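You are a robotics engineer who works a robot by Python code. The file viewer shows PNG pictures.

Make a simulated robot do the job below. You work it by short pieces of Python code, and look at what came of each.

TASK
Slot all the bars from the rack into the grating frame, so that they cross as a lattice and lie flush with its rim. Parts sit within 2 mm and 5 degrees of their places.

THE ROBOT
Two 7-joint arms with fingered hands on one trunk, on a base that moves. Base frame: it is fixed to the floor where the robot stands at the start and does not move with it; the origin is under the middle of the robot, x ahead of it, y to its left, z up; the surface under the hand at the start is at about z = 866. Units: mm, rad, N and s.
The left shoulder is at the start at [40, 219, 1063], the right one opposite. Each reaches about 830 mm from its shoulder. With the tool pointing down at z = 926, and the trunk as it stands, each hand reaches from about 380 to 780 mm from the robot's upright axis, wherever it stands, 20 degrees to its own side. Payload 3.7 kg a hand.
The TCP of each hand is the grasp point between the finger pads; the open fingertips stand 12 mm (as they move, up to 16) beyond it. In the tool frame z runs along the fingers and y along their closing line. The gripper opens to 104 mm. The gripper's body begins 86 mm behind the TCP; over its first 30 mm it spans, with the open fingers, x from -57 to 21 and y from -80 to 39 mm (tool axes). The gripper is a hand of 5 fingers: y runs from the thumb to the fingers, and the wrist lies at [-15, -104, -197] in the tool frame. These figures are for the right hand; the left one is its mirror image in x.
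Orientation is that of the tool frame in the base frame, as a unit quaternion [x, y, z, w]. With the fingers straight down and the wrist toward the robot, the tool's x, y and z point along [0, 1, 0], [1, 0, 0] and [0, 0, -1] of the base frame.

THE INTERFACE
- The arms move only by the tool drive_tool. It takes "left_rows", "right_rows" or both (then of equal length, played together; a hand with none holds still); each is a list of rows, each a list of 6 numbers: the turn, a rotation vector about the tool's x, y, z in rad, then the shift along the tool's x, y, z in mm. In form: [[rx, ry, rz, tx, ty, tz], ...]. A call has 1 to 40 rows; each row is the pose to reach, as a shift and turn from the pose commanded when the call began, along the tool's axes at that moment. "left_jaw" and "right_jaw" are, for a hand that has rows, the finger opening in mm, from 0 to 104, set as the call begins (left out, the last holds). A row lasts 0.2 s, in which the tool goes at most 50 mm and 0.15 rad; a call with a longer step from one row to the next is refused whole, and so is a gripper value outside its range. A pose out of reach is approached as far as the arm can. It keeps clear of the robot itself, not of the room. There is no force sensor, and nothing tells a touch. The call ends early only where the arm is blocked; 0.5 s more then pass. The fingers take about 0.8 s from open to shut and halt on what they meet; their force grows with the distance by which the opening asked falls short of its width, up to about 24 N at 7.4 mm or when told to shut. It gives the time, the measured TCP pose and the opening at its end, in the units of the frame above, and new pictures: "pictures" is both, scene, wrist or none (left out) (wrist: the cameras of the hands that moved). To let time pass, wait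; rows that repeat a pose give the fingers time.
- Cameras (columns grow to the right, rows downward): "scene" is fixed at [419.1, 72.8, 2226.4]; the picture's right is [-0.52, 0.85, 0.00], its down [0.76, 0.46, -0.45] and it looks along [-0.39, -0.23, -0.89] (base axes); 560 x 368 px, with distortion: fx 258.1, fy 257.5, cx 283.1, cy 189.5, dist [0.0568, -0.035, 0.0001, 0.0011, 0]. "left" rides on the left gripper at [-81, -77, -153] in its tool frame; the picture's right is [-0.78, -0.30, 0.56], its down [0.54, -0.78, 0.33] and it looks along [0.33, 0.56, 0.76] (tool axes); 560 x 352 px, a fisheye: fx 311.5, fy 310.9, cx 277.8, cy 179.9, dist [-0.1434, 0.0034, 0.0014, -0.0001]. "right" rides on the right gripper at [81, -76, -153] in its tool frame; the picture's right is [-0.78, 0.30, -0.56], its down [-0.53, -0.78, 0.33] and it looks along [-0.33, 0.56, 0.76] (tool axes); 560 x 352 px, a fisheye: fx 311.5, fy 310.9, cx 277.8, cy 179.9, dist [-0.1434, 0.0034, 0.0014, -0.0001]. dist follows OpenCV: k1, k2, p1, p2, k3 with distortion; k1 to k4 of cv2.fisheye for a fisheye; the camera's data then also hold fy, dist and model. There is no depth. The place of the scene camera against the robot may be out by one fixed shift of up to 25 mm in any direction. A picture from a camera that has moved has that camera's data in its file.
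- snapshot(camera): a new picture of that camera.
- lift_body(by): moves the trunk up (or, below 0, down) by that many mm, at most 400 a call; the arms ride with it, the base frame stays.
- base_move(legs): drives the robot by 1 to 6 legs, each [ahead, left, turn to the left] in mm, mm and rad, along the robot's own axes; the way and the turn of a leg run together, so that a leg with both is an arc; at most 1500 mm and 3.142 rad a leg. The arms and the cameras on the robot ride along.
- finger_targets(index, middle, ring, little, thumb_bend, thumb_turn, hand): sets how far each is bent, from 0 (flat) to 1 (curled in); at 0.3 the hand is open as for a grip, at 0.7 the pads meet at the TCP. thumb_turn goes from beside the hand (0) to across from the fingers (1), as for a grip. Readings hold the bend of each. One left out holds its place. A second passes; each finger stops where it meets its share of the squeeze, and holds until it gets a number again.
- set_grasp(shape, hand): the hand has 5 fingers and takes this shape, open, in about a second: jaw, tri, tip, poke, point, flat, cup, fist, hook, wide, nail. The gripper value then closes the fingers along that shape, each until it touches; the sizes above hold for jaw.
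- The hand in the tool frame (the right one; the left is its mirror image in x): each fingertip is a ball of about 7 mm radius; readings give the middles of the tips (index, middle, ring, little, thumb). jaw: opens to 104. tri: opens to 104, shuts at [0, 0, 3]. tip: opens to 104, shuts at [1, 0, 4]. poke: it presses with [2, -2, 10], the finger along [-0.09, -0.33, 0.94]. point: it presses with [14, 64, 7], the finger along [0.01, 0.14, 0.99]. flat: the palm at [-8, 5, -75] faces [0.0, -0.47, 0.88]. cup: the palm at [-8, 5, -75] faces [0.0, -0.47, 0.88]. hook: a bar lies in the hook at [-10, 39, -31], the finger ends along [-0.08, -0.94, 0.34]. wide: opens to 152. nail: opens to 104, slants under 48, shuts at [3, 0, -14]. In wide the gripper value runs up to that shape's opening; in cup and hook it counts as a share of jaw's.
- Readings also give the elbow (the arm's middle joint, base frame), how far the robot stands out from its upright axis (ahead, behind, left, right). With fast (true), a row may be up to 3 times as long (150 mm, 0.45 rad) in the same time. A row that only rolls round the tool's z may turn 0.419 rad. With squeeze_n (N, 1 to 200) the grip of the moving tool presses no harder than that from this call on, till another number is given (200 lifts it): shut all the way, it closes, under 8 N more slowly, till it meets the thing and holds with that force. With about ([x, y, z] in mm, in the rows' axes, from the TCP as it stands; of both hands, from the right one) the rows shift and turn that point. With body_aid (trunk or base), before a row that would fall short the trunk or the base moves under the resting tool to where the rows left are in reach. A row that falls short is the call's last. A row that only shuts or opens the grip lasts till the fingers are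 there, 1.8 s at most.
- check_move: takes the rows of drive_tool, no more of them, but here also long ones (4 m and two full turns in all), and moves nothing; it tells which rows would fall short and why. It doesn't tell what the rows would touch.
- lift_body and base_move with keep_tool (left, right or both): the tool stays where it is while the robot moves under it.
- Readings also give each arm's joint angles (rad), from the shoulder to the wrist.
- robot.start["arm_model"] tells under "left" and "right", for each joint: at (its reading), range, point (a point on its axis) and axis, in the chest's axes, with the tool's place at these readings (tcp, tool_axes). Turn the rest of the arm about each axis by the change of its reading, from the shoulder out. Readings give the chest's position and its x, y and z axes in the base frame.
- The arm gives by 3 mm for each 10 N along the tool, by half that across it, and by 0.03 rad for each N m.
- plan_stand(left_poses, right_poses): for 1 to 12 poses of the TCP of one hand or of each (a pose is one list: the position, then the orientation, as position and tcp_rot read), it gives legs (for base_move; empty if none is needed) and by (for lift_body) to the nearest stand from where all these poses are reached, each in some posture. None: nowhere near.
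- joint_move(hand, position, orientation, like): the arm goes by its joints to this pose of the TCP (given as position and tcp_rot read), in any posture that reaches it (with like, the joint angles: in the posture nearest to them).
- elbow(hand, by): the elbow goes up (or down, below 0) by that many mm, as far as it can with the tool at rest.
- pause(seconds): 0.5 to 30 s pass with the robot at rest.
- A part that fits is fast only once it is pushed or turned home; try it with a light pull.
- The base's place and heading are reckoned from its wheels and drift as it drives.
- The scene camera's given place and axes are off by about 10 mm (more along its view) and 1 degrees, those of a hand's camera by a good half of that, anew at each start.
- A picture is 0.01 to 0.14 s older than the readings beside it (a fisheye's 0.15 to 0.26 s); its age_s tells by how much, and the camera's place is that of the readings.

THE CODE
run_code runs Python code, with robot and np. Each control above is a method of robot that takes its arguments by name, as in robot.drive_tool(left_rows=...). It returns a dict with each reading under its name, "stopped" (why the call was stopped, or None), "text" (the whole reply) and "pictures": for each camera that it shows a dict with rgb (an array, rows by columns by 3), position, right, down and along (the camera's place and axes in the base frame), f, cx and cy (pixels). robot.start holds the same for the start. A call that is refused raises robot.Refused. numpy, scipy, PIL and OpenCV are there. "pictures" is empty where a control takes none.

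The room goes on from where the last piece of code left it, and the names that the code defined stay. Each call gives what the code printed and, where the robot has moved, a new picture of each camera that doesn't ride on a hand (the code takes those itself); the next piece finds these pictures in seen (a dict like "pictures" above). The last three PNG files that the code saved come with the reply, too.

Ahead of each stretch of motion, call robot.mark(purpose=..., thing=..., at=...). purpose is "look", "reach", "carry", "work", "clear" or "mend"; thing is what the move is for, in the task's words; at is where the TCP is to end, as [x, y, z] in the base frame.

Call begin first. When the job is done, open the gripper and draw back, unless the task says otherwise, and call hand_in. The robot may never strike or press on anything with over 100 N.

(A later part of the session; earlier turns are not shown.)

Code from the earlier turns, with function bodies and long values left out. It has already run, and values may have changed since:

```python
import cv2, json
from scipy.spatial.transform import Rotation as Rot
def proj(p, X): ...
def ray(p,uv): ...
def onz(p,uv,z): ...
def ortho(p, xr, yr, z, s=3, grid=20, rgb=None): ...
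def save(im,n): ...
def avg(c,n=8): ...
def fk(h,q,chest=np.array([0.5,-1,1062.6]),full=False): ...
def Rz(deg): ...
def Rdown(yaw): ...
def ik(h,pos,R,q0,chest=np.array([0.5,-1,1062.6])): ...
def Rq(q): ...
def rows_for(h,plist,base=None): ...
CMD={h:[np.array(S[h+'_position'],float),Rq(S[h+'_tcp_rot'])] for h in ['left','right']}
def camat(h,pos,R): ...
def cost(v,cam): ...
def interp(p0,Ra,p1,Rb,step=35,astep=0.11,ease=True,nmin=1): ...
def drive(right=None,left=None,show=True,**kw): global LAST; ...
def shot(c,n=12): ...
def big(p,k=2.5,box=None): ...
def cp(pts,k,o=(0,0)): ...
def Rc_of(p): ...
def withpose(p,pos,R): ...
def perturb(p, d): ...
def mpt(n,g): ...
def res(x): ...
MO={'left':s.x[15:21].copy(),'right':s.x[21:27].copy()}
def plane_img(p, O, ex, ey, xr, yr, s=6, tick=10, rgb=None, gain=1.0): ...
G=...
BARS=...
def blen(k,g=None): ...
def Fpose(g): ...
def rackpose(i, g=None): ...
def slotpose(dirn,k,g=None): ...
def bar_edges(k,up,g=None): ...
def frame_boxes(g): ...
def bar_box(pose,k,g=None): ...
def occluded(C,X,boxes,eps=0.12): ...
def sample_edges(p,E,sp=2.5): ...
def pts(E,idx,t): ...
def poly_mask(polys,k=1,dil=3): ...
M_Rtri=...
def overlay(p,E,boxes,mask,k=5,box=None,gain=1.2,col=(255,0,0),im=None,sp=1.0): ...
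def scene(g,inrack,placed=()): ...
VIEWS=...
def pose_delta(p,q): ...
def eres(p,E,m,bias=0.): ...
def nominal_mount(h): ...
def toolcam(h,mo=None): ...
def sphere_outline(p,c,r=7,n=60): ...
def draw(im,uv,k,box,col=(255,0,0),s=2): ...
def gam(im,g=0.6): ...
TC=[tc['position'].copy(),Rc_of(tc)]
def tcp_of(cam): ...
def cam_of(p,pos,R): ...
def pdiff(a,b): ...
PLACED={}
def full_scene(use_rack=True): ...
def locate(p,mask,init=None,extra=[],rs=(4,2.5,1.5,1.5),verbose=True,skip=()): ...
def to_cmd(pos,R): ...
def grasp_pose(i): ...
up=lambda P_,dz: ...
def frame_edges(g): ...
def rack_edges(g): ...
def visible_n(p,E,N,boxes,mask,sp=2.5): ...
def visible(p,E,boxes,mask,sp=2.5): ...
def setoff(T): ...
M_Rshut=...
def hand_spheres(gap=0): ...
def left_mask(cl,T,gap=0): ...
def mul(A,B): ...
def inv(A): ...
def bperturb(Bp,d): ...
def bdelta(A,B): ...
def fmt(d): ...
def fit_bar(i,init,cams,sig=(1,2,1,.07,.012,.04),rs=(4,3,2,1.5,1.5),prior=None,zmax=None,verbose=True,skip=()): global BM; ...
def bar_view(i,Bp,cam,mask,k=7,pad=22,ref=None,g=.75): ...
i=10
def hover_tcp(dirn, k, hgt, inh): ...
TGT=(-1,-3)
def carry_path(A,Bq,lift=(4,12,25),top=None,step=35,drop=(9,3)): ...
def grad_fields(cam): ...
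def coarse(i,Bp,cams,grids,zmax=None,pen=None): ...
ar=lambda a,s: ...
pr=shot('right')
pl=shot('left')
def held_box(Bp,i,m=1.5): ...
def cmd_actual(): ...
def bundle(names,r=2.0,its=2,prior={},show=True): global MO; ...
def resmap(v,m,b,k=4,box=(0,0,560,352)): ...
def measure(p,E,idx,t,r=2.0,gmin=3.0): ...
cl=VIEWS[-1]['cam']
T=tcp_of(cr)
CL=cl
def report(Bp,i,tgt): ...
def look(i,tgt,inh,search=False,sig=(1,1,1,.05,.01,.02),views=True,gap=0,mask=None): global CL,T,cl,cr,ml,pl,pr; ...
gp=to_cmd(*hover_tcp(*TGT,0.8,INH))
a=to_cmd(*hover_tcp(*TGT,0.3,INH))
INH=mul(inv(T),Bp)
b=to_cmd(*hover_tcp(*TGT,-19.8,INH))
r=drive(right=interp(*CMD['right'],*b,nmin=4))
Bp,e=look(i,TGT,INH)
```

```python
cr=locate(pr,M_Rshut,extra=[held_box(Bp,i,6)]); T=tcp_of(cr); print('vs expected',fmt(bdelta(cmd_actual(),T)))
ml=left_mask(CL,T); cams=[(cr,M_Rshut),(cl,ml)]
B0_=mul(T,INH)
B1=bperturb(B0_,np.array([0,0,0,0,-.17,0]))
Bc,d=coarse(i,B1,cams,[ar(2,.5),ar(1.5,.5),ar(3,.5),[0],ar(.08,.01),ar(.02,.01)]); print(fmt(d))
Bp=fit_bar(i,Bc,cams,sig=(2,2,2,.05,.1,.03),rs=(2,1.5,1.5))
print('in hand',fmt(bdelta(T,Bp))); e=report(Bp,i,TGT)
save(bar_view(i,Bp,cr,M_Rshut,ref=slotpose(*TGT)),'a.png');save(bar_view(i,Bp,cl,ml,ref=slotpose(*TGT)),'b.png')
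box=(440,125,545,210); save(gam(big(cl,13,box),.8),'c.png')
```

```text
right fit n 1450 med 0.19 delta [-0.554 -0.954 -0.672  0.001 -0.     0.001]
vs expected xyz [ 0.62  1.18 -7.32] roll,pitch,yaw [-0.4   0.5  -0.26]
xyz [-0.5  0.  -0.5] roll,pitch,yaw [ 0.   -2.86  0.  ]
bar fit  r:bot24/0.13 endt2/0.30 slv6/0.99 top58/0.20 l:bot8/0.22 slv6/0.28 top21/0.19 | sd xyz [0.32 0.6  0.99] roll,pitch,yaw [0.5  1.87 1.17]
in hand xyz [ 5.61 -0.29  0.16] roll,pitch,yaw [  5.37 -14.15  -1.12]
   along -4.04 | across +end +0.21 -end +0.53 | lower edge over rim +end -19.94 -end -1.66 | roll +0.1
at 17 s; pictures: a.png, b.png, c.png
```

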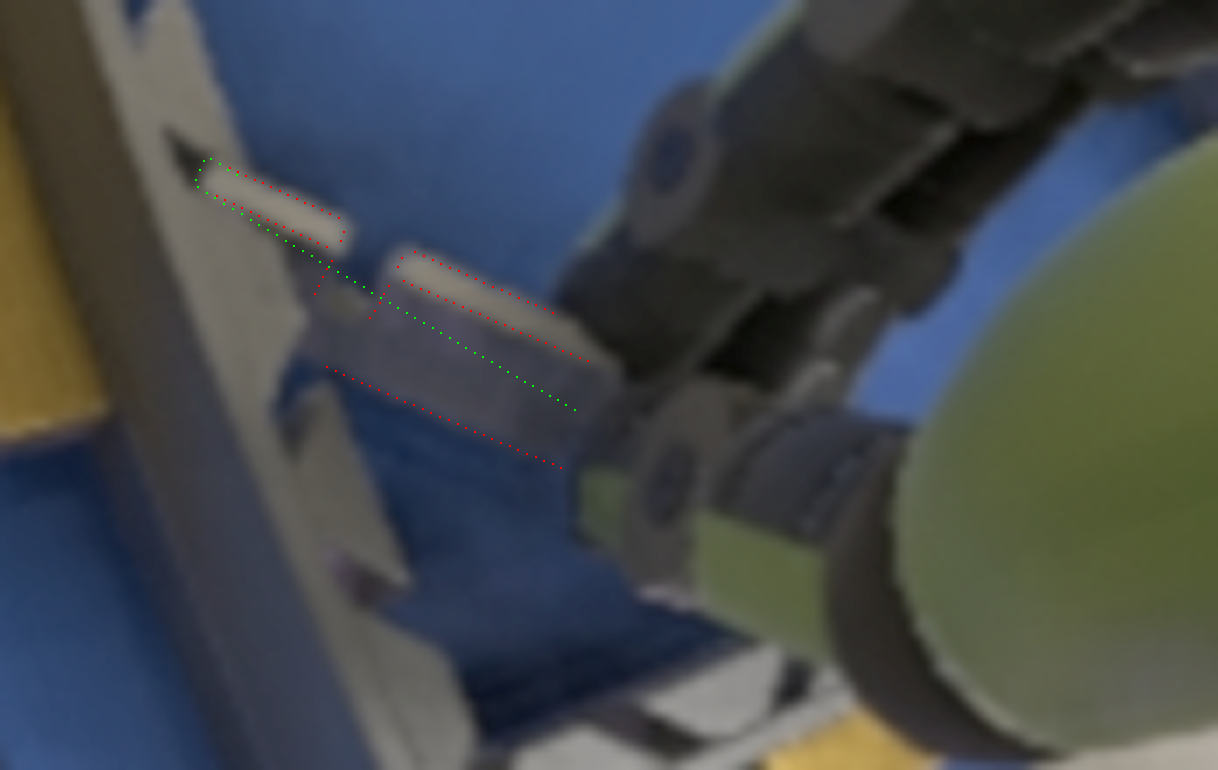

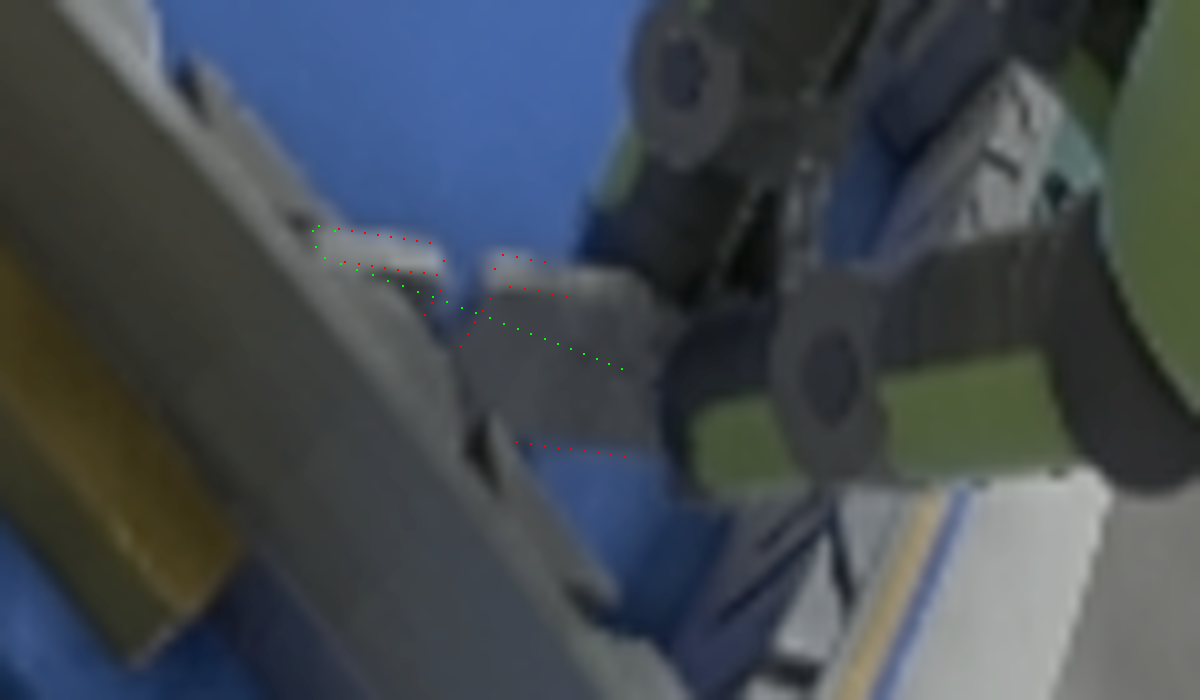

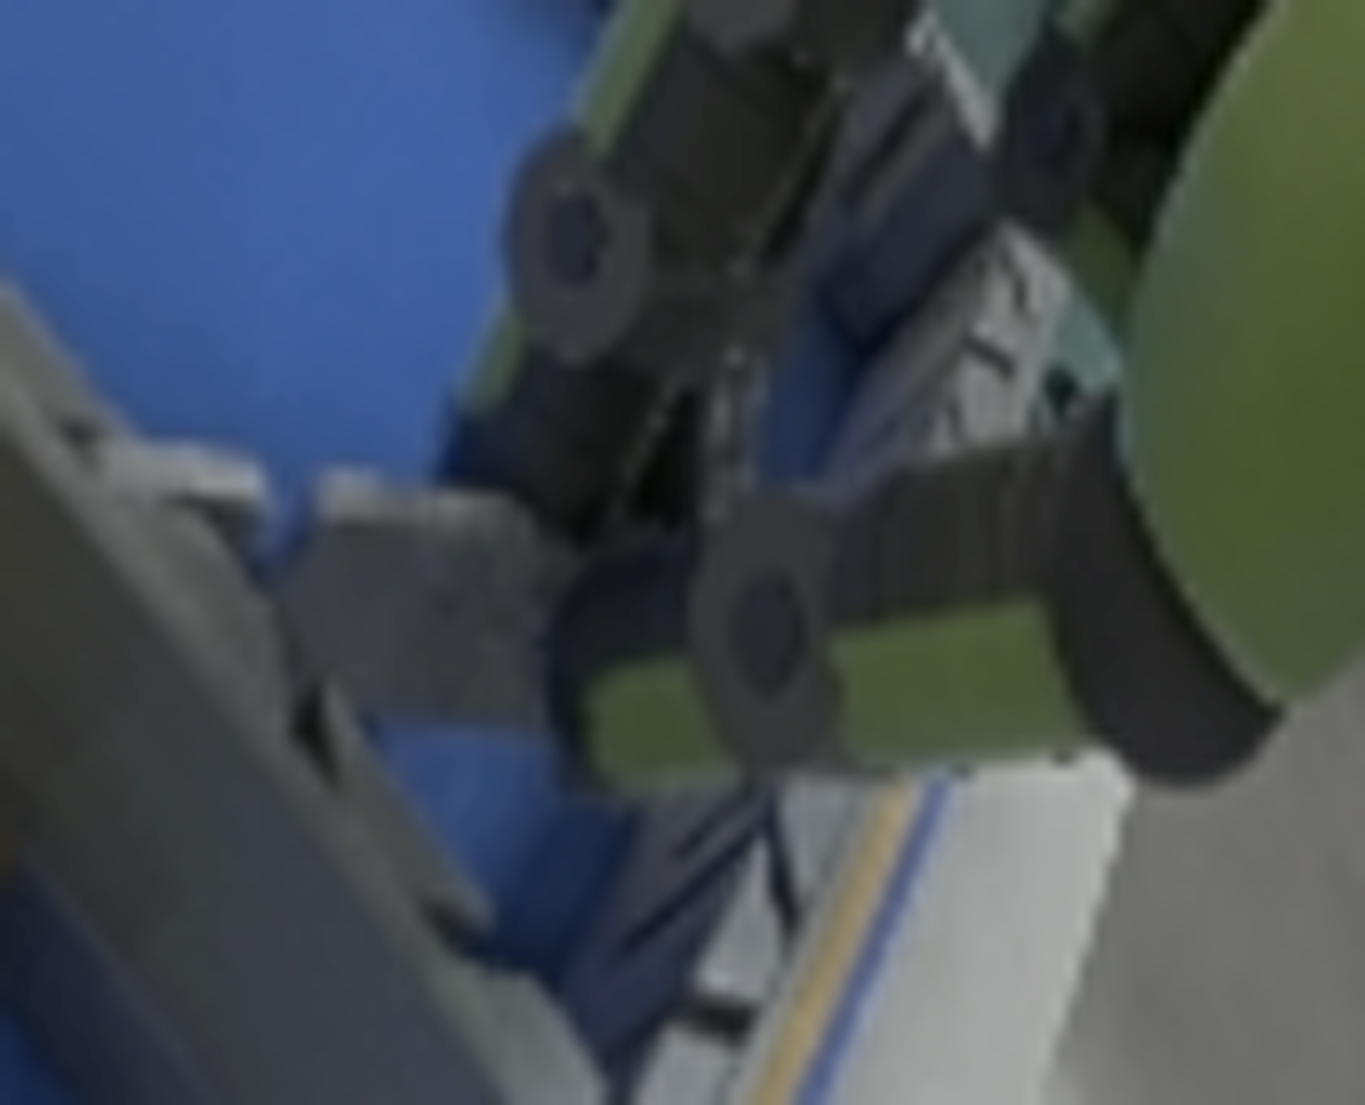

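```python
O,R=Fpose(G)
c1=VIEWS[-2]['cam']; c2=VIEWS[6]['cam']
a=plane_img(c1,O,-R[:,1],R[:,0],(-92,-20),(-92,-20),14,2,gain=1.2)
b=plane_img(c2,O,-R[:,1],R[:,0],(20,92),(-92,-20),14,2,gain=1.4)
def mark_bars(im,xr,yr,s):
    for dirn in (1,-1):
        for k in range(-4,5):
            P_=slotpose(dirn,k); L=blen(k)/2
            q=np.array([(L,1.5,0),(L,-1.5,0),(-L,-1.5,0),(-L,1.5,0)])@P_[1].T+P_[0]-O
            px=np.c_[(-q@R[:,1]-xr[0])*s,(yr[1]-q@R[:,0])*s]
            cv2.polylines(im,[px.round().astype(np.int32)],True,(255,0,0),1)
    return im
save(mark_bars(a,(-92,-20),(-92,-20),14),'a.png');save(mark_bars(b,(20,92),(-92,-20),14),'b.png')
tcam=withpose(pr,*TC)
xs=np.arange(-120,121,2.)
for z,y in ((0.5,0),(20.4,-3.5)):
    uv=proj(tcam,np.c_[xs,xs*0+y,xs*0+z]).round().astype(int); ok=(uv[:,1]<348)&(uv[:,0]>3)
    vis=ok&~M_Rshut[np.clip(uv[:,1],0,351),np.clip(uv[:,0],0,559)]; print(z,'hidden',xs[~vis].min(),xs[~vis].max(),(~vis).sum())
```

```text
0.5 hidden -80.0 16.0 49
20.4 hidden -72.0 0.0 37
at 17 s; pictures: a.png, b.png
```

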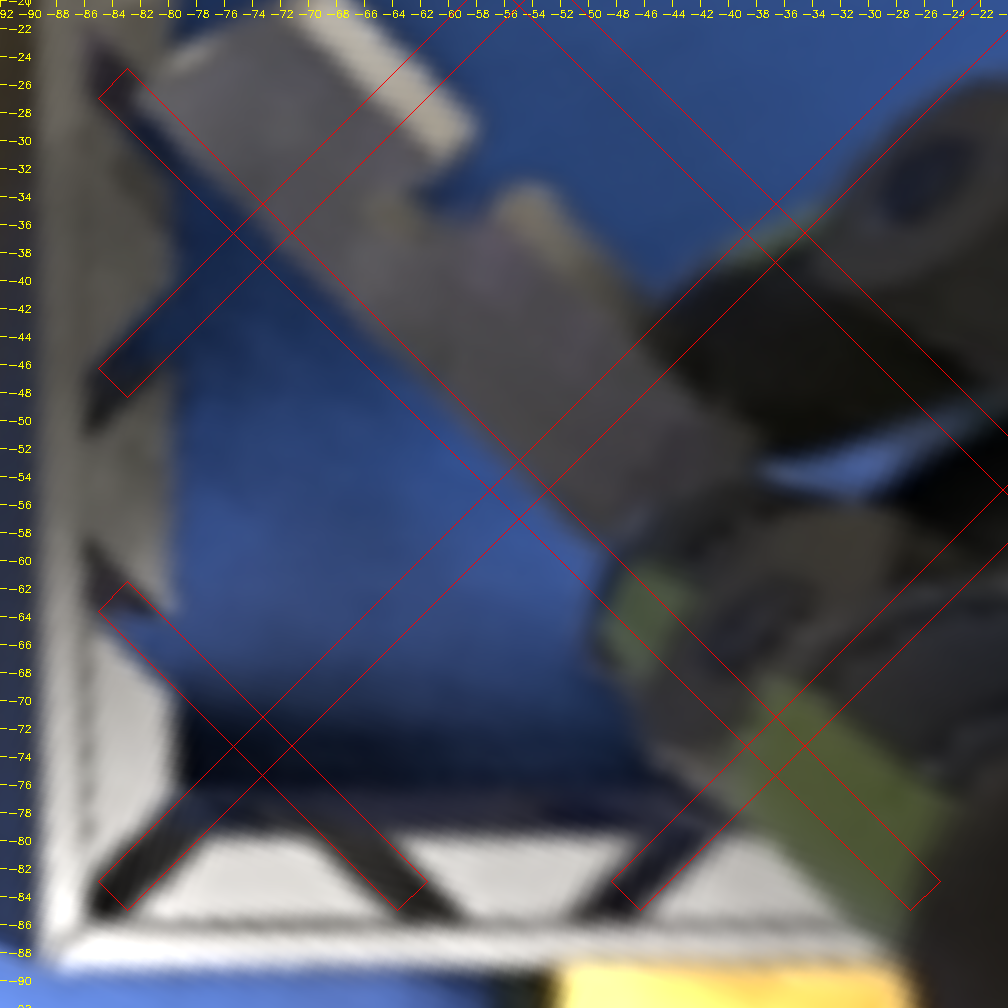

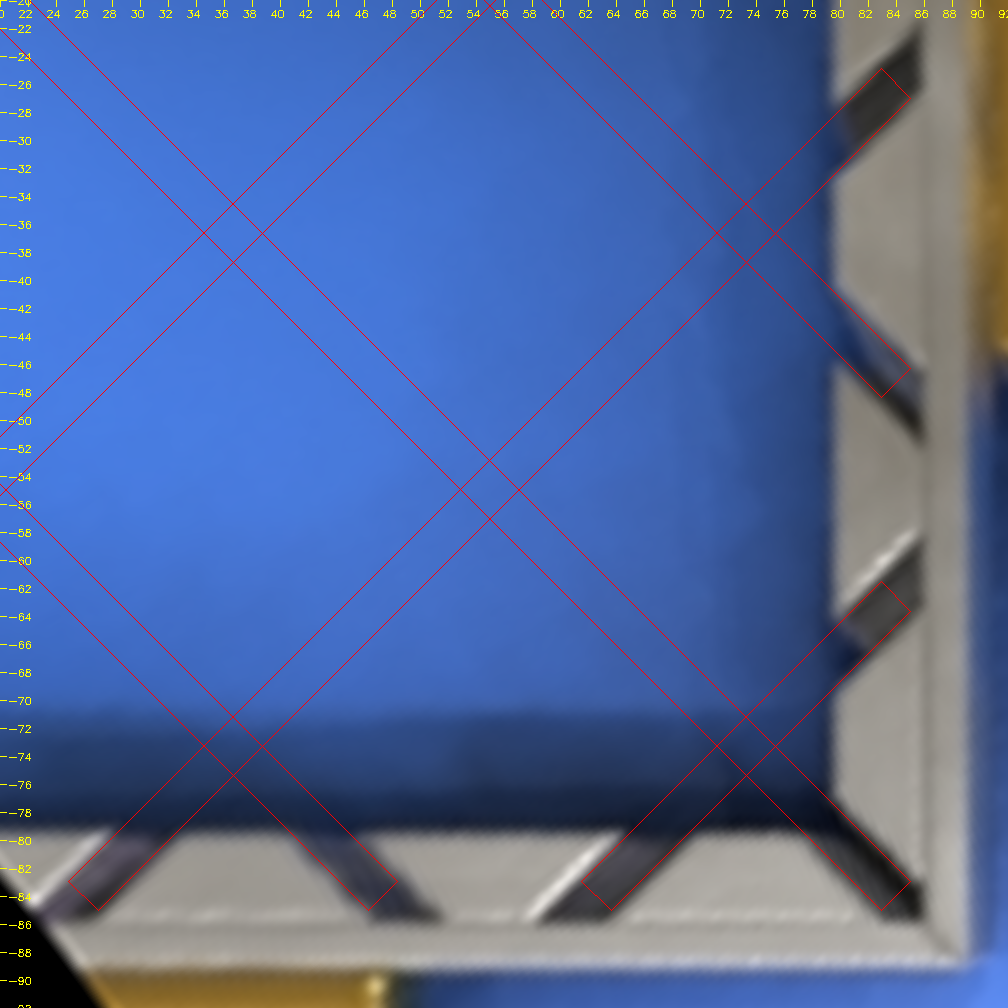

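```python
def bar_at(tgt,i,along,yp,ym,zp_,zm,roll=0.):
    # lower-edge end points: across yp/ym, height over rim zp_/zm
    L=blen(BARS[i][2]); dy=(yp-ym)/L; dz=-(zp_-zm)/L; x=np.array([np.sqrt(1-dy*dy-dz*dz),dy,dz])
    y=np.cross([0,0,1.],x); y/=np.linalg.norm(y); R=np.c_[x,y,np.cross(x,y)]@Rot.from_rotvec([np.radians(roll),0,0]).as_matrix()
    c=np.array([along,(yp+ym)/2,-(zp_+zm)/2])
    return mul(slotpose(*tgt),(c-R[:,2]*G['bh'],R))
Bfix=bar_at(TGT,i,-4.0,0.1,-0.45,-20,0.3)
INH=mul(inv(T),Bfix); print(fmt(bdelta(T,Bfix)))
path=[]
for zp_ in (-18.5,-15,-11,-7,-4,-2.5):
    zm=1.5; L=blen(3); s_=(zm-zp_)/L
    along=(L/2+0.3)-(-zp_)*s_/np.sqrt(1-s_*s_)-L/2*np.sqrt(1-s_*s_)
    path.append(to_cmd(*mul(bar_at(TGT,i,along,0,0,zp_,zm),inv(INH))))
print(np.array([p[0] for p in path]),robot.check_move(right_rows=rows_for('right',path))['text'])
robot.mark(purpose='mend',thing='84 mm notch-up bar, caught on the rim at one end',at=path[-1][0].tolist())
r=drive(right=path); print(r['right_fingertips'])
def look(i,tgt,inh,search=False,sig=(1.5,1.5,1.5,.06,.05,.03),views=True,gap=0,mask=None,pr_=.03):
    global CL,pr,pl,cr,cl,ml,T,cams
    mask=M_Rshut if mask is None else mask
    pr=shot('right',8);pl=shot('left',8)
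    Tg=cmd_actual(); T0=tcp_of(perturb(pr,MO['right']))
    cr=locate(pr,mask,extra=[held_box(mul(T0,inh),i,4)],verbose=False); T=tcp_of(cr)
    ml=left_mask(CL,T,gap); cl=locate(pl,ml,init=CL,extra=[held_box(mul(T,inh),i,3)],rs=(2.5,1.5,1.5),verbose=False); CL=cl
    print(f"cams {cr['fit'][0]}/{cr['fit'][1]:.2f} {cl['fit'][0]}/{cl['fit'][1]:.2f}",'tcp vs expected',fmt(bdelta(Tg,T)))
    B0_=mul(T,inh); Bc=B0_; cams=[(cr,mask),(cl,ml)]
    if search:
        Bc,d=coarse(i,B0_,cams,[ar(1,.5),ar(2,.4),ar(1.5,.5),ar(.06,.03),ar(pr_,pr_/3),ar(.02,.01)]); print('coarse',fmt(d))
    Bp=fit_bar(i,Bc,cams,sig=sig,rs=(2,1.5,1.5),prior=B0_)
    print('in hand',fmt(bdelta(T,Bp))); e=report(Bp,i,tgt)
    if views: save(bar_view(i,Bp,cr,mask,ref=slotpose(*tgt)),'a.png');save(bar_view(i,Bp,cl,ml,ref=slotpose(*tgt)),'b.png')
    return Bp,e
Bp,e=look(i,TGT,INH,True,pr_=.09)
```

```text
xyz [ 6.16 -0.77 -0.71] roll,pitch,yaw [  5.26 -15.62  -0.59]
[[396.64  159.123 906.015]
 [396.914 159.355 907.692]
 [396.998 159.426 909.566]
 [396.851 159.301 911.397]
 [396.596 159.085 912.742]
 [396.423 158.938 913.406]] every row is in reach
right fingertips at the last pose, as now bent (base frame): [[404.0, 161.0, 912.0], [394.0, 152.0, 909.0], [358.0, 142.0, 970.0], [347.0, 134.0, 973.0], [391.0, 166.0, 910.0]]
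right t 18.8 pos [395.  158.6 911.6] err [-1.42 -0.34 -1.81] rot [-0.4  -0.1   0.21] gap 0.1 stopped None
[[8.0, 4.9, 4.3], [-6.2, 3.7, 3.2], [-24.6, -4.8, -65.8], [-37.1, -5.4, -71.3], [0.6, -7.6, 2.9]]
cams 1468/0.22 1101/0.14 tcp vs expected xyz [ 0.45 -0.43  1.63] roll,pitch,yaw [ 0.09 -0.69 -0.35]
coarse xyz [0.  0.4 0.5] roll,pitch,yaw [0.   1.72 1.15]
bar fit  r:bot29/0.14 endt3/0.29 endv7/0.33 slv4/0.66 top59/0.14 l:bot17/0.08 endv16/0.28 slv8/0.16 top16/0.15 | sd xyz [0.18 0.38 0.56] roll,pitch,yaw [0.43 0.99 0.69]
in hand xyz [ 6.18 -0.58 -0.45] roll,pitch,yaw [  5.36 -13.89   0.81]
   along +1.50 | across +end +0.53 -end -0.90 | lower edge over rim +end -3.58 -end -1.11 | roll +0.3
at 19 s; pictures: scene, a.png, b.png
```

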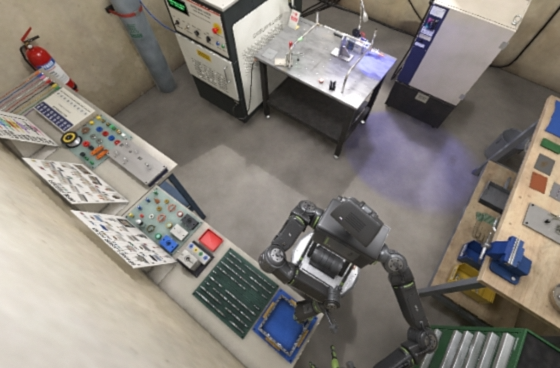

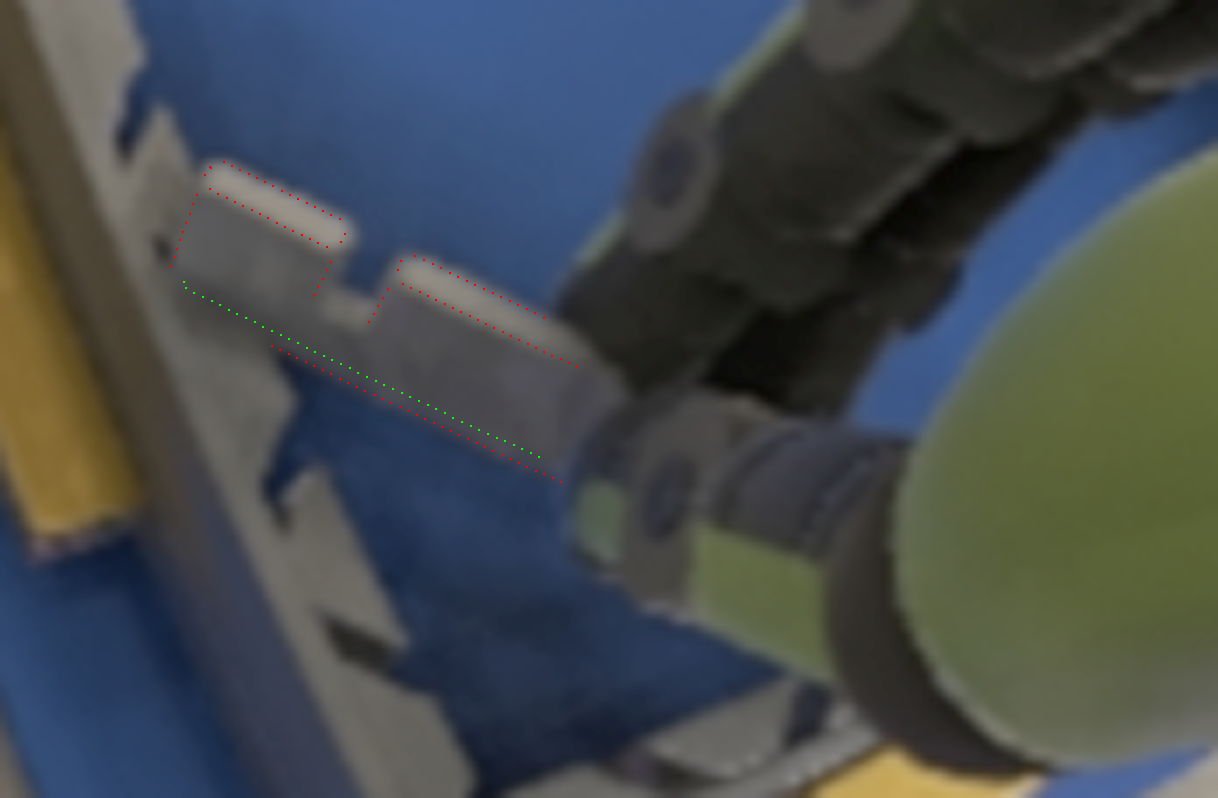

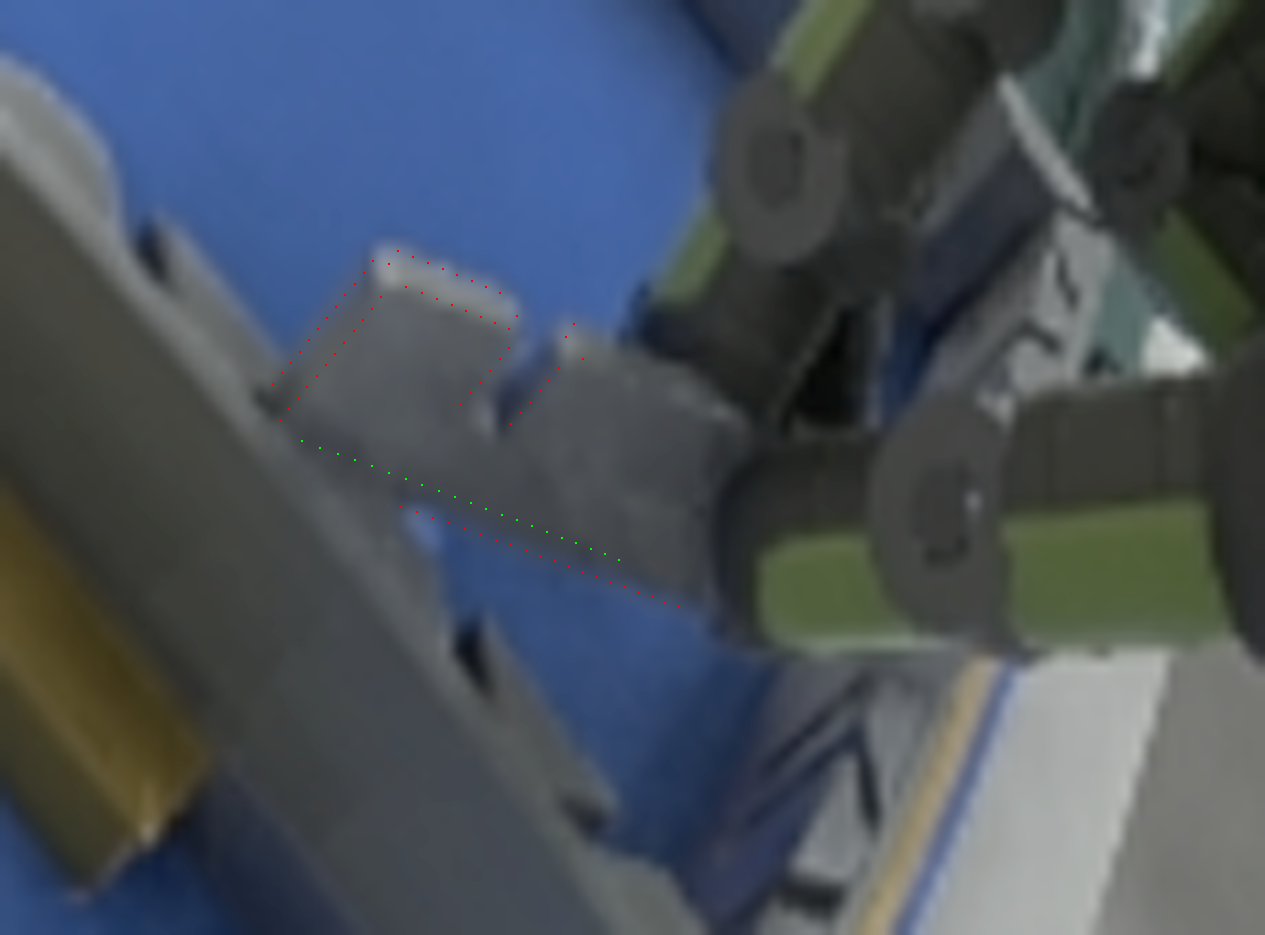

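```python
Bfix=bar_at(TGT,i,1.5,0.45,-1.4,-3.4,0.0,0.3)
INH=mul(inv(T),Bfix); setoff(T)
b=to_cmd(*mul(bar_at(TGT,i,0.7,0.1,0.1,-3.0,-0.3),inv(INH)))
r=drive(right=interp(*CMD['right'],*b,nmin=2))
Bp,e=look(i,TGT,INH)
```

```text
right t 19.4 pos [393.1 158.2 913.6] err [-3.01  0.32  0.18] rot [-0.04  0.03 -0.18] gap 0.1 stopped None
cams 1460/0.22 1119/0.12 tcp vs expected xyz [ 0.41  0.07 -0.85] roll,pitch,yaw [-0.12  0.68  0.68]
bar fit  r:bot31/0.10 endt3/0.27 endv6/0.69 slv5/0.58 top59/0.21 l:bot19/0.07 endv16/0.12 slv7/0.24 top16/0.09 | sd xyz [0.19 0.38 0.54] roll,pitch,yaw [0.41 0.97 0.69]
in hand xyz [ 5.94 -0.3  -0.05] roll,pitch,yaw [  5.38 -14.21   1.44]
   along +0.93 | across +end +1.38 -end +0.02 | lower edge over rim +end -2.29 -end -1.16 | roll +0.1
at 19 s; pictures: scene, a.png, b.png
```

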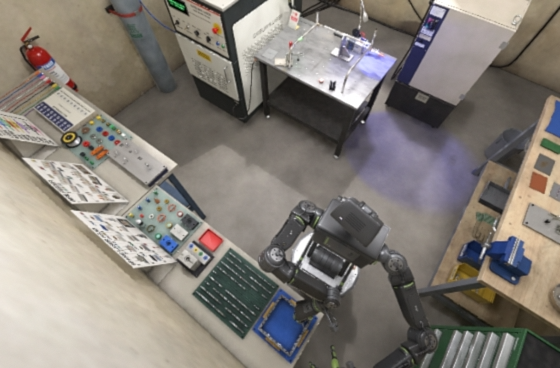

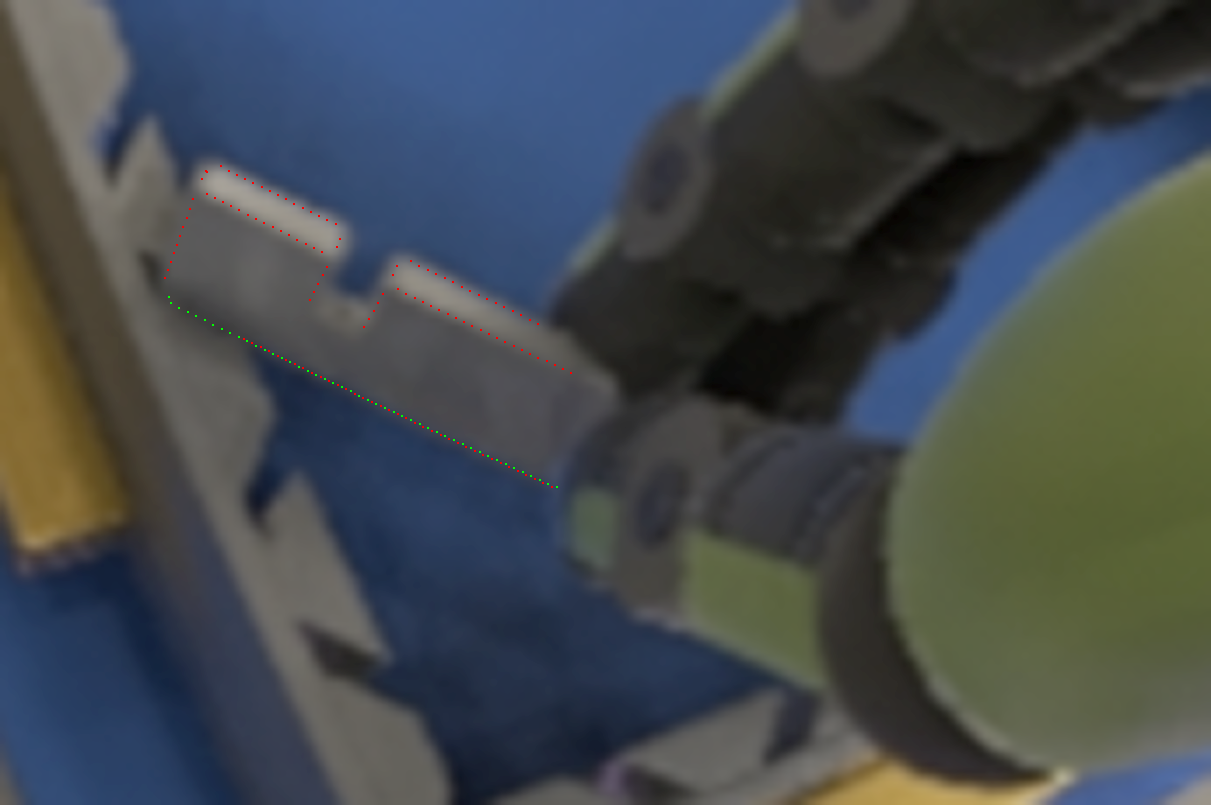

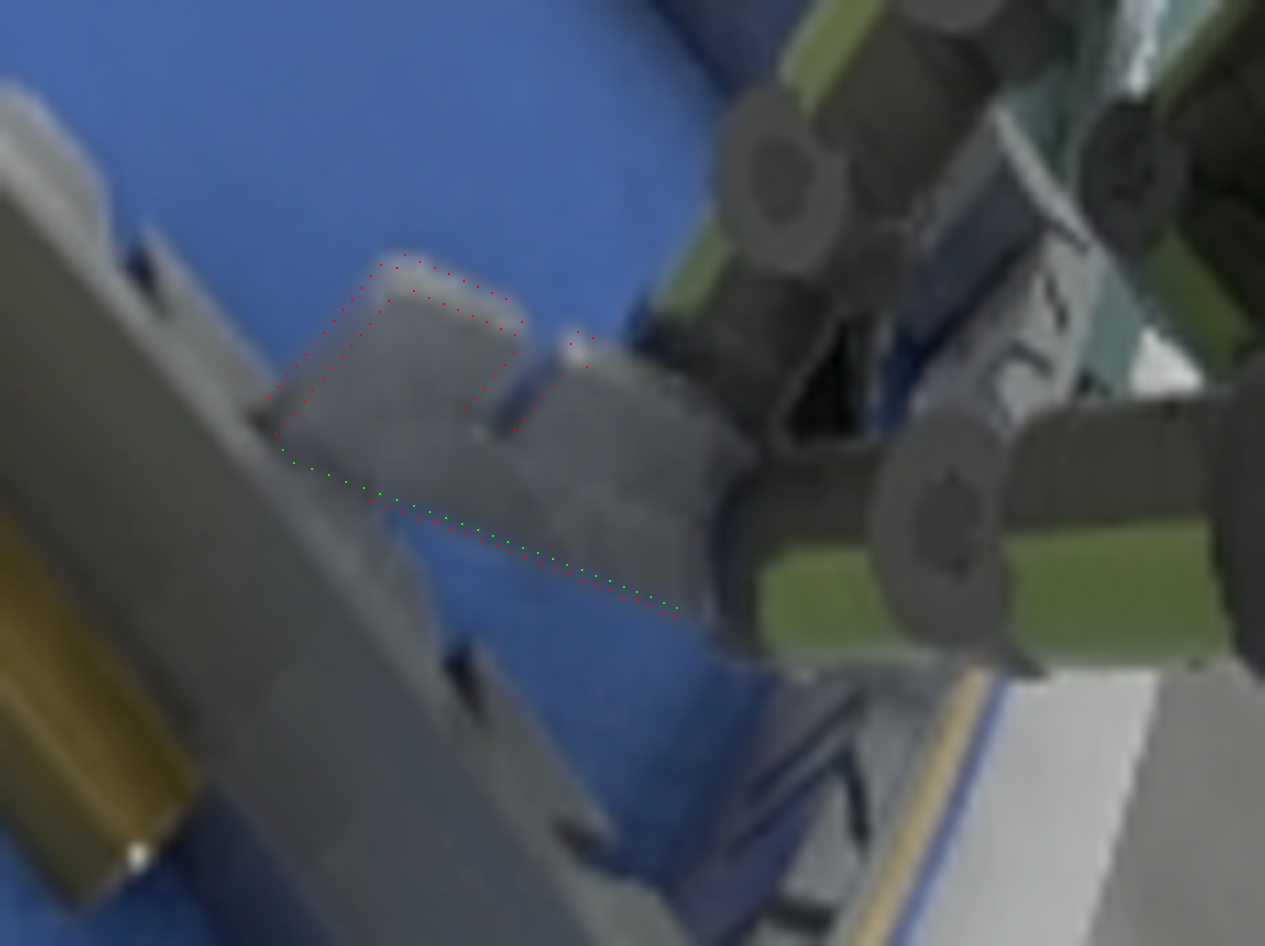

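```python
INH=mul(inv(T),Bp); setoff(T)
a=to_cmd(*mul(bar_at(TGT,i,0.6,0.6,0.0,-3.2,-2.2),inv(INH))); b=to_cmd(*mul(bar_at(TGT,i,0.5,0.4,0.0,-5,-4.5),inv(INH)))
r=drive(right=[a,b])
Bp,e=look(i,TGT,INH); print(r['right_fingertips'])
```

```text
right t 20.2 pos [393.9 157.9 910.6] err [-1.48  0.04  0.26] rot [-0.16  0.07  0.07] gap 0.1 stopped None
cams 1429/0.21 1111/0.14 tcp vs expected xyz [-0.04  0.25 -0.12] roll,pitch,yaw [ 0.01  0.05 -0.53]
bar fit  r:bot31/0.17 endt2/0.01 endv3/0.33 slv4/0.67 top59/0.21 l:bot16/0.13 endv15/0.07 slv6/0.26 top17/0.16 | sd xyz [0.19 0.4  0.59] roll,pitch,yaw [0.44 1.03 0.71]
in hand xyz [ 6.16 -0.26  0.06] roll,pitch,yaw [  5.14 -14.23   1.46]
   along +0.67 | across +end +0.42 -end +0.69 | lower edge over rim +end -4.92 -end -4.40 | roll -0.4
[[10.2, 5.1, 3.8], [-6.2, 3.7, 3.2], [-24.6, -4.8, -65.8], [-37.1, -5.4, -71.3], [0.6, -7.6, 2.9]]
at 20 s; pictures: scene, a.png, b.png
```

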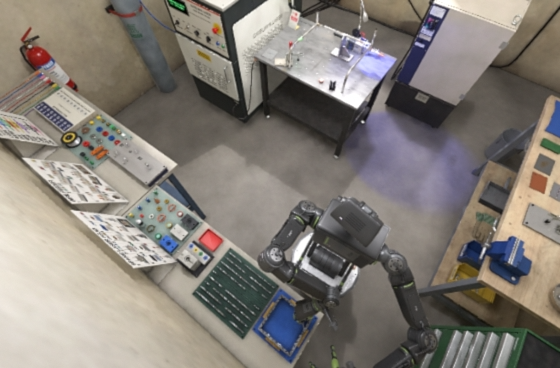

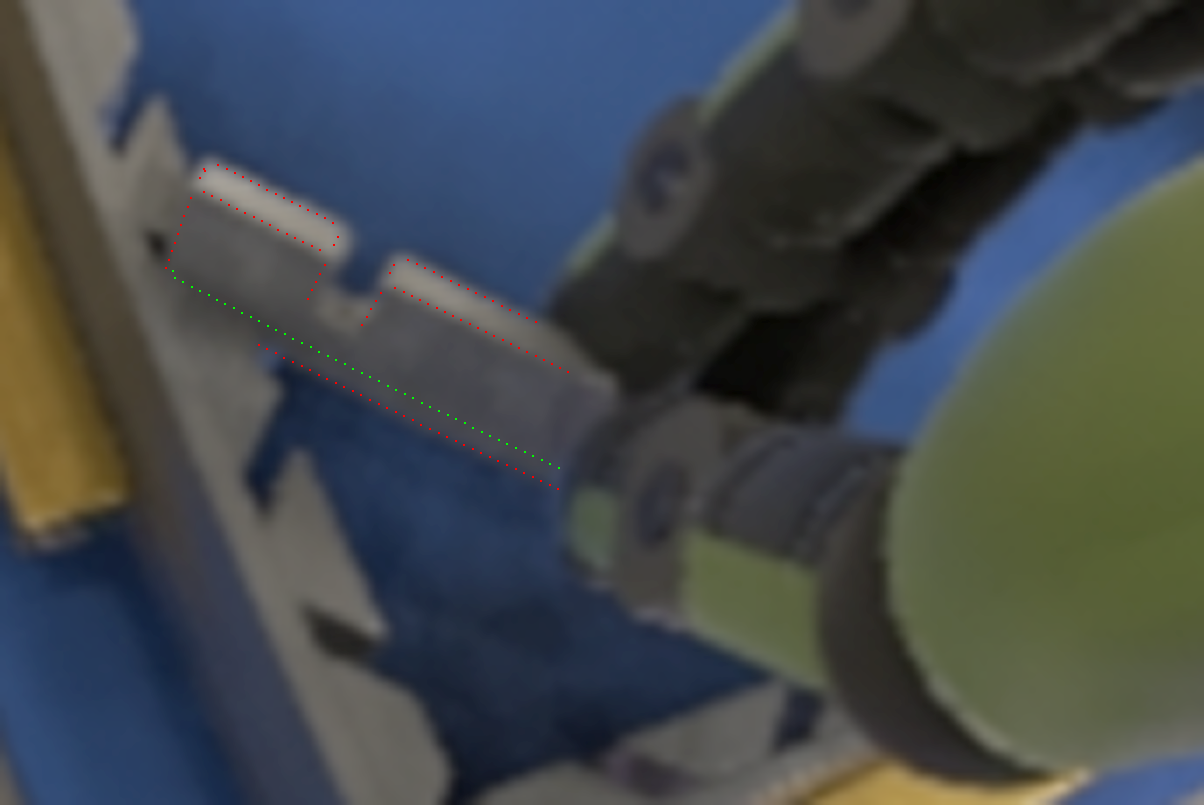

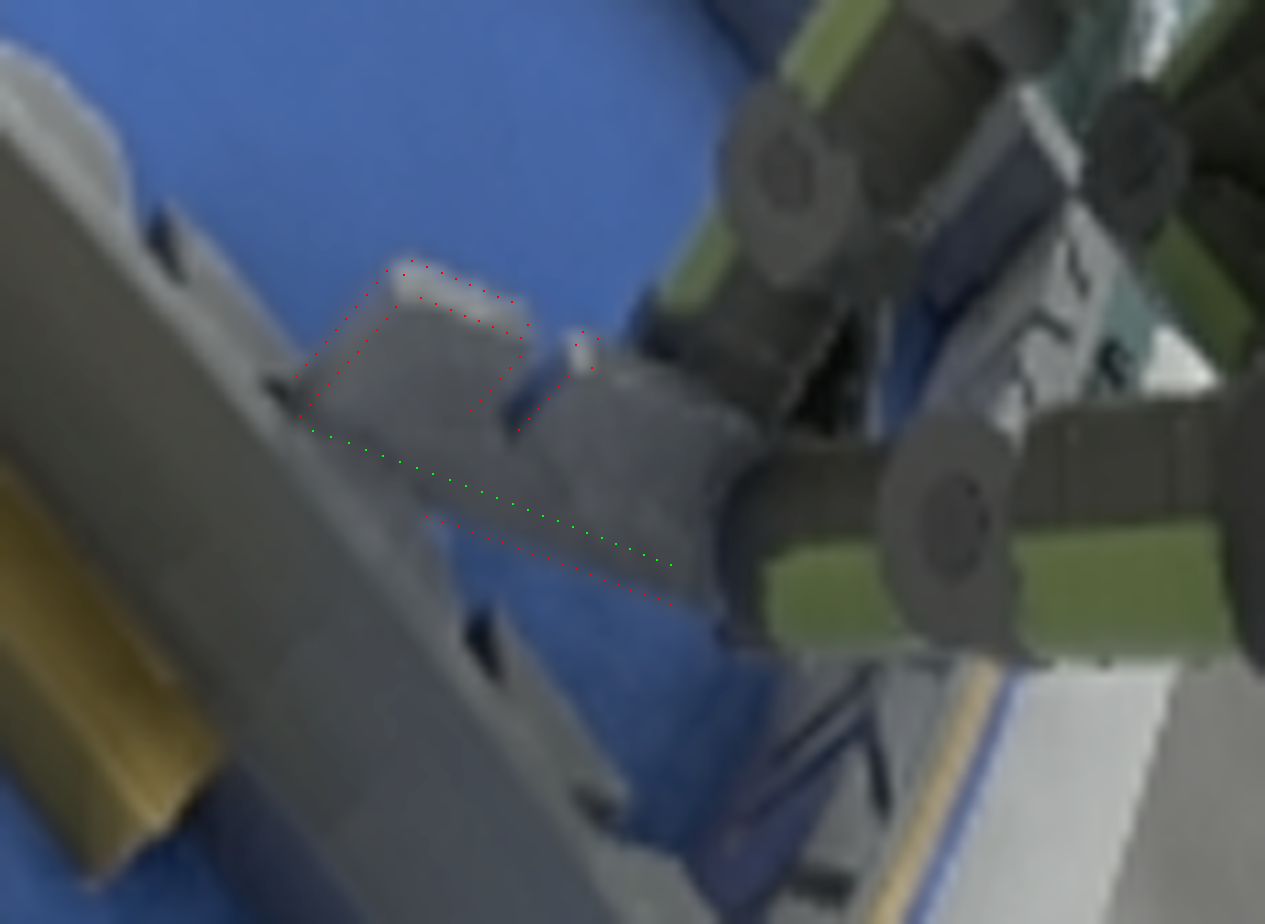

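```python
INH=mul(inv(T),Bp); setoff(T)
b=to_cmd(*mul(bar_at(TGT,i,0.2,0.3,0.3,-19.3,-19.3),inv(INH)))
robot.mark(purpose='carry',thing='84 mm notch-up bar down into its pockets',at=b[0].tolist())
r=drive(right=interp(*CMD['right'],*b,nmin=4))
Bp,e=look(i,TGT,INH); print(r['right_fingertips'])
```

```text
right t 21.3 pos [392.2 157.2 895.6] err [-2.63 -0.4  -0.06] rot [-0.15  0.08  0.17] gap 0.1 stopped None
cams 1540/0.21 1056/0.13 tcp vs expected xyz [-0.25 -0.06 -0.17] roll,pitch,yaw [ 0.11 -0.    0.01]
bar fit  r:bot22/0.14 endt3/0.33 slv6/0.79 top59/0.21 l:bot1/0.17 slv4/0.44 top17/0.17 | sd xyz [0.24 0.5  0.81] roll,pitch,yaw [0.55 1.44 0.92]
in hand xyz [ 6.14 -0.01  0.68] roll,pitch,yaw [  5.03 -14.06   1.34]
   along +0.11 | across +end +0.45 -end +0.64 | lower edge over rim +end -19.67 -end -19.91 | roll -0.0
[[10.2, 5.1, 3.8], [-6.2, 3.7, 3.2], [-24.6, -4.8, -65.8], [-37.1, -5.4, -71.3], [0.6, -7.6, 2.9]]
at 21 s; pictures: scene, a.png, b.png
```

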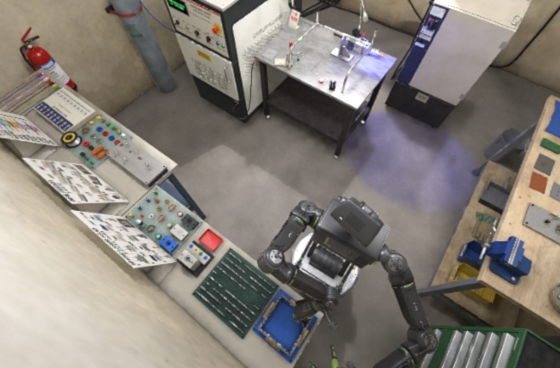

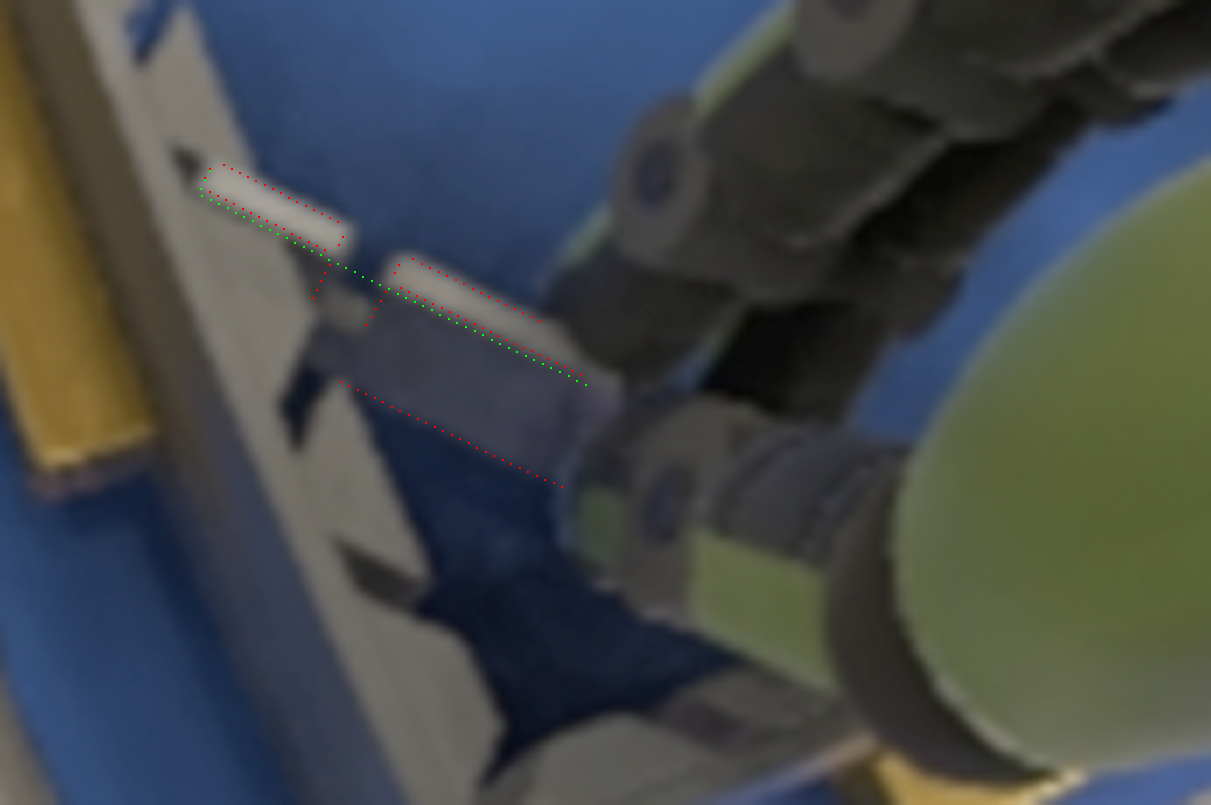

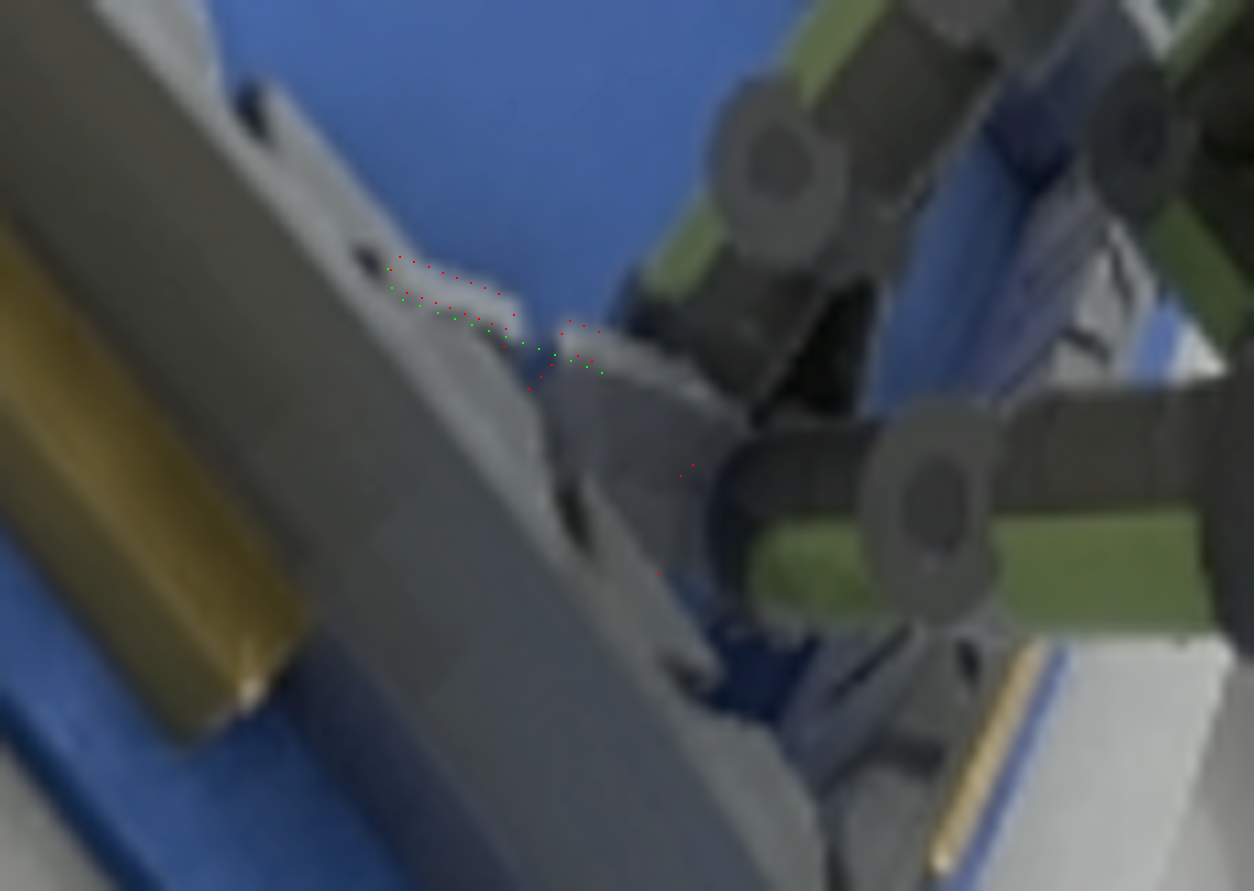

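```python
def release(i,tgt,jaw=13,rise=24):
    A=tuple(CMD['right']); path=[A,A,up(A,5),up(A,14),up(A,rise)]
    robot.mark(purpose='clear',thing='bar in the frame',at=path[-1][0].tolist())
    r=drive(right=path,right_jaw=jaw); print(r['right_fingertips']); PLACED[i]=slotpose(*tgt); SLOT[i]=tgt
SLOT={}
M_Rgap=M_Rtri|M_Rshut
def look_placed(i,search=False,views=True):
    global CL,pr,pl,cr,cl,ml,T,cams
    pr=shot('right',8);pl=shot('left',8); tgt=SLOT[i]
    cr=locate(pr,M_Rgap,verbose=False); T=tcp_of(cr); ml=left_mask(CL,T,13); cl=locate(pl,ml,init=CL,rs=(2.5,1.5,1.5),verbose=False); CL=cl
    print(f"cams {cr['fit'][0]}/{cr['fit'][1]:.2f} {cl['fit'][0]}/{cl['fit'][1]:.2f}",'tcp vs expected',fmt(bdelta(cmd_actual(),T)))
    cams=[(cr,M_Rgap),(cl,ml)]; Bc=slotpose(*tgt)
    if search: Bc,d=coarse(i,Bc,cams,[ar(1,.5),ar(.5,.5),np.arange(-14,1,.5),[0],ar(.1,.01),[0]],zmax=9); print(fmt(d))
    Bp=fit_bar(i,Bc,cams,sig=(1,1,2,.03,.05,.02),rs=(2,1.5,1.5))
    e=report(Bp,i,tgt)
    if views: save(bar_view(i,Bp,cr,M_Rgap),'a.png');save(bar_view(i,Bp,cl,ml),'b.png')
    return Bp,e
release(i,TGT)
Bp,e=look_placed(i)
```

```text
right t 23.4 pos [391.1 158.3 918.6] err [-3.73  0.7  -1.06] rot [-0.14  0.08  0.06] gap 13.3 stopped None
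[[9.2, 14.6, 4.4], [-9.3, 14.1, 3.8], [-25.7, -6.6, -54.7], [-35.9, -9.4, -62.0], [-0.3, -15.6, 3.8]]
cams 1350/0.23 1153/0.13 tcp vs expected xyz [-1.64 -1.38  0.83] roll,pitch,yaw [ 0.11 -0.01 -0.  ]
bar fit  r:bot26/0.09 endt3/0.02 slv8/0.80 top51/0.14 l:bot13/0.14 slv9/0.46 top38/0.08 | sd xyz [0.26 0.27 0.37] roll,pitch,yaw [0.49 0.96 0.7 ]
   along -0.36 | across +end -0.23 -end +0.20 | lower edge over rim +end -20.19 -end -19.86 | roll -0.3
at 23 s; pictures: scene, a.png, b.png
```

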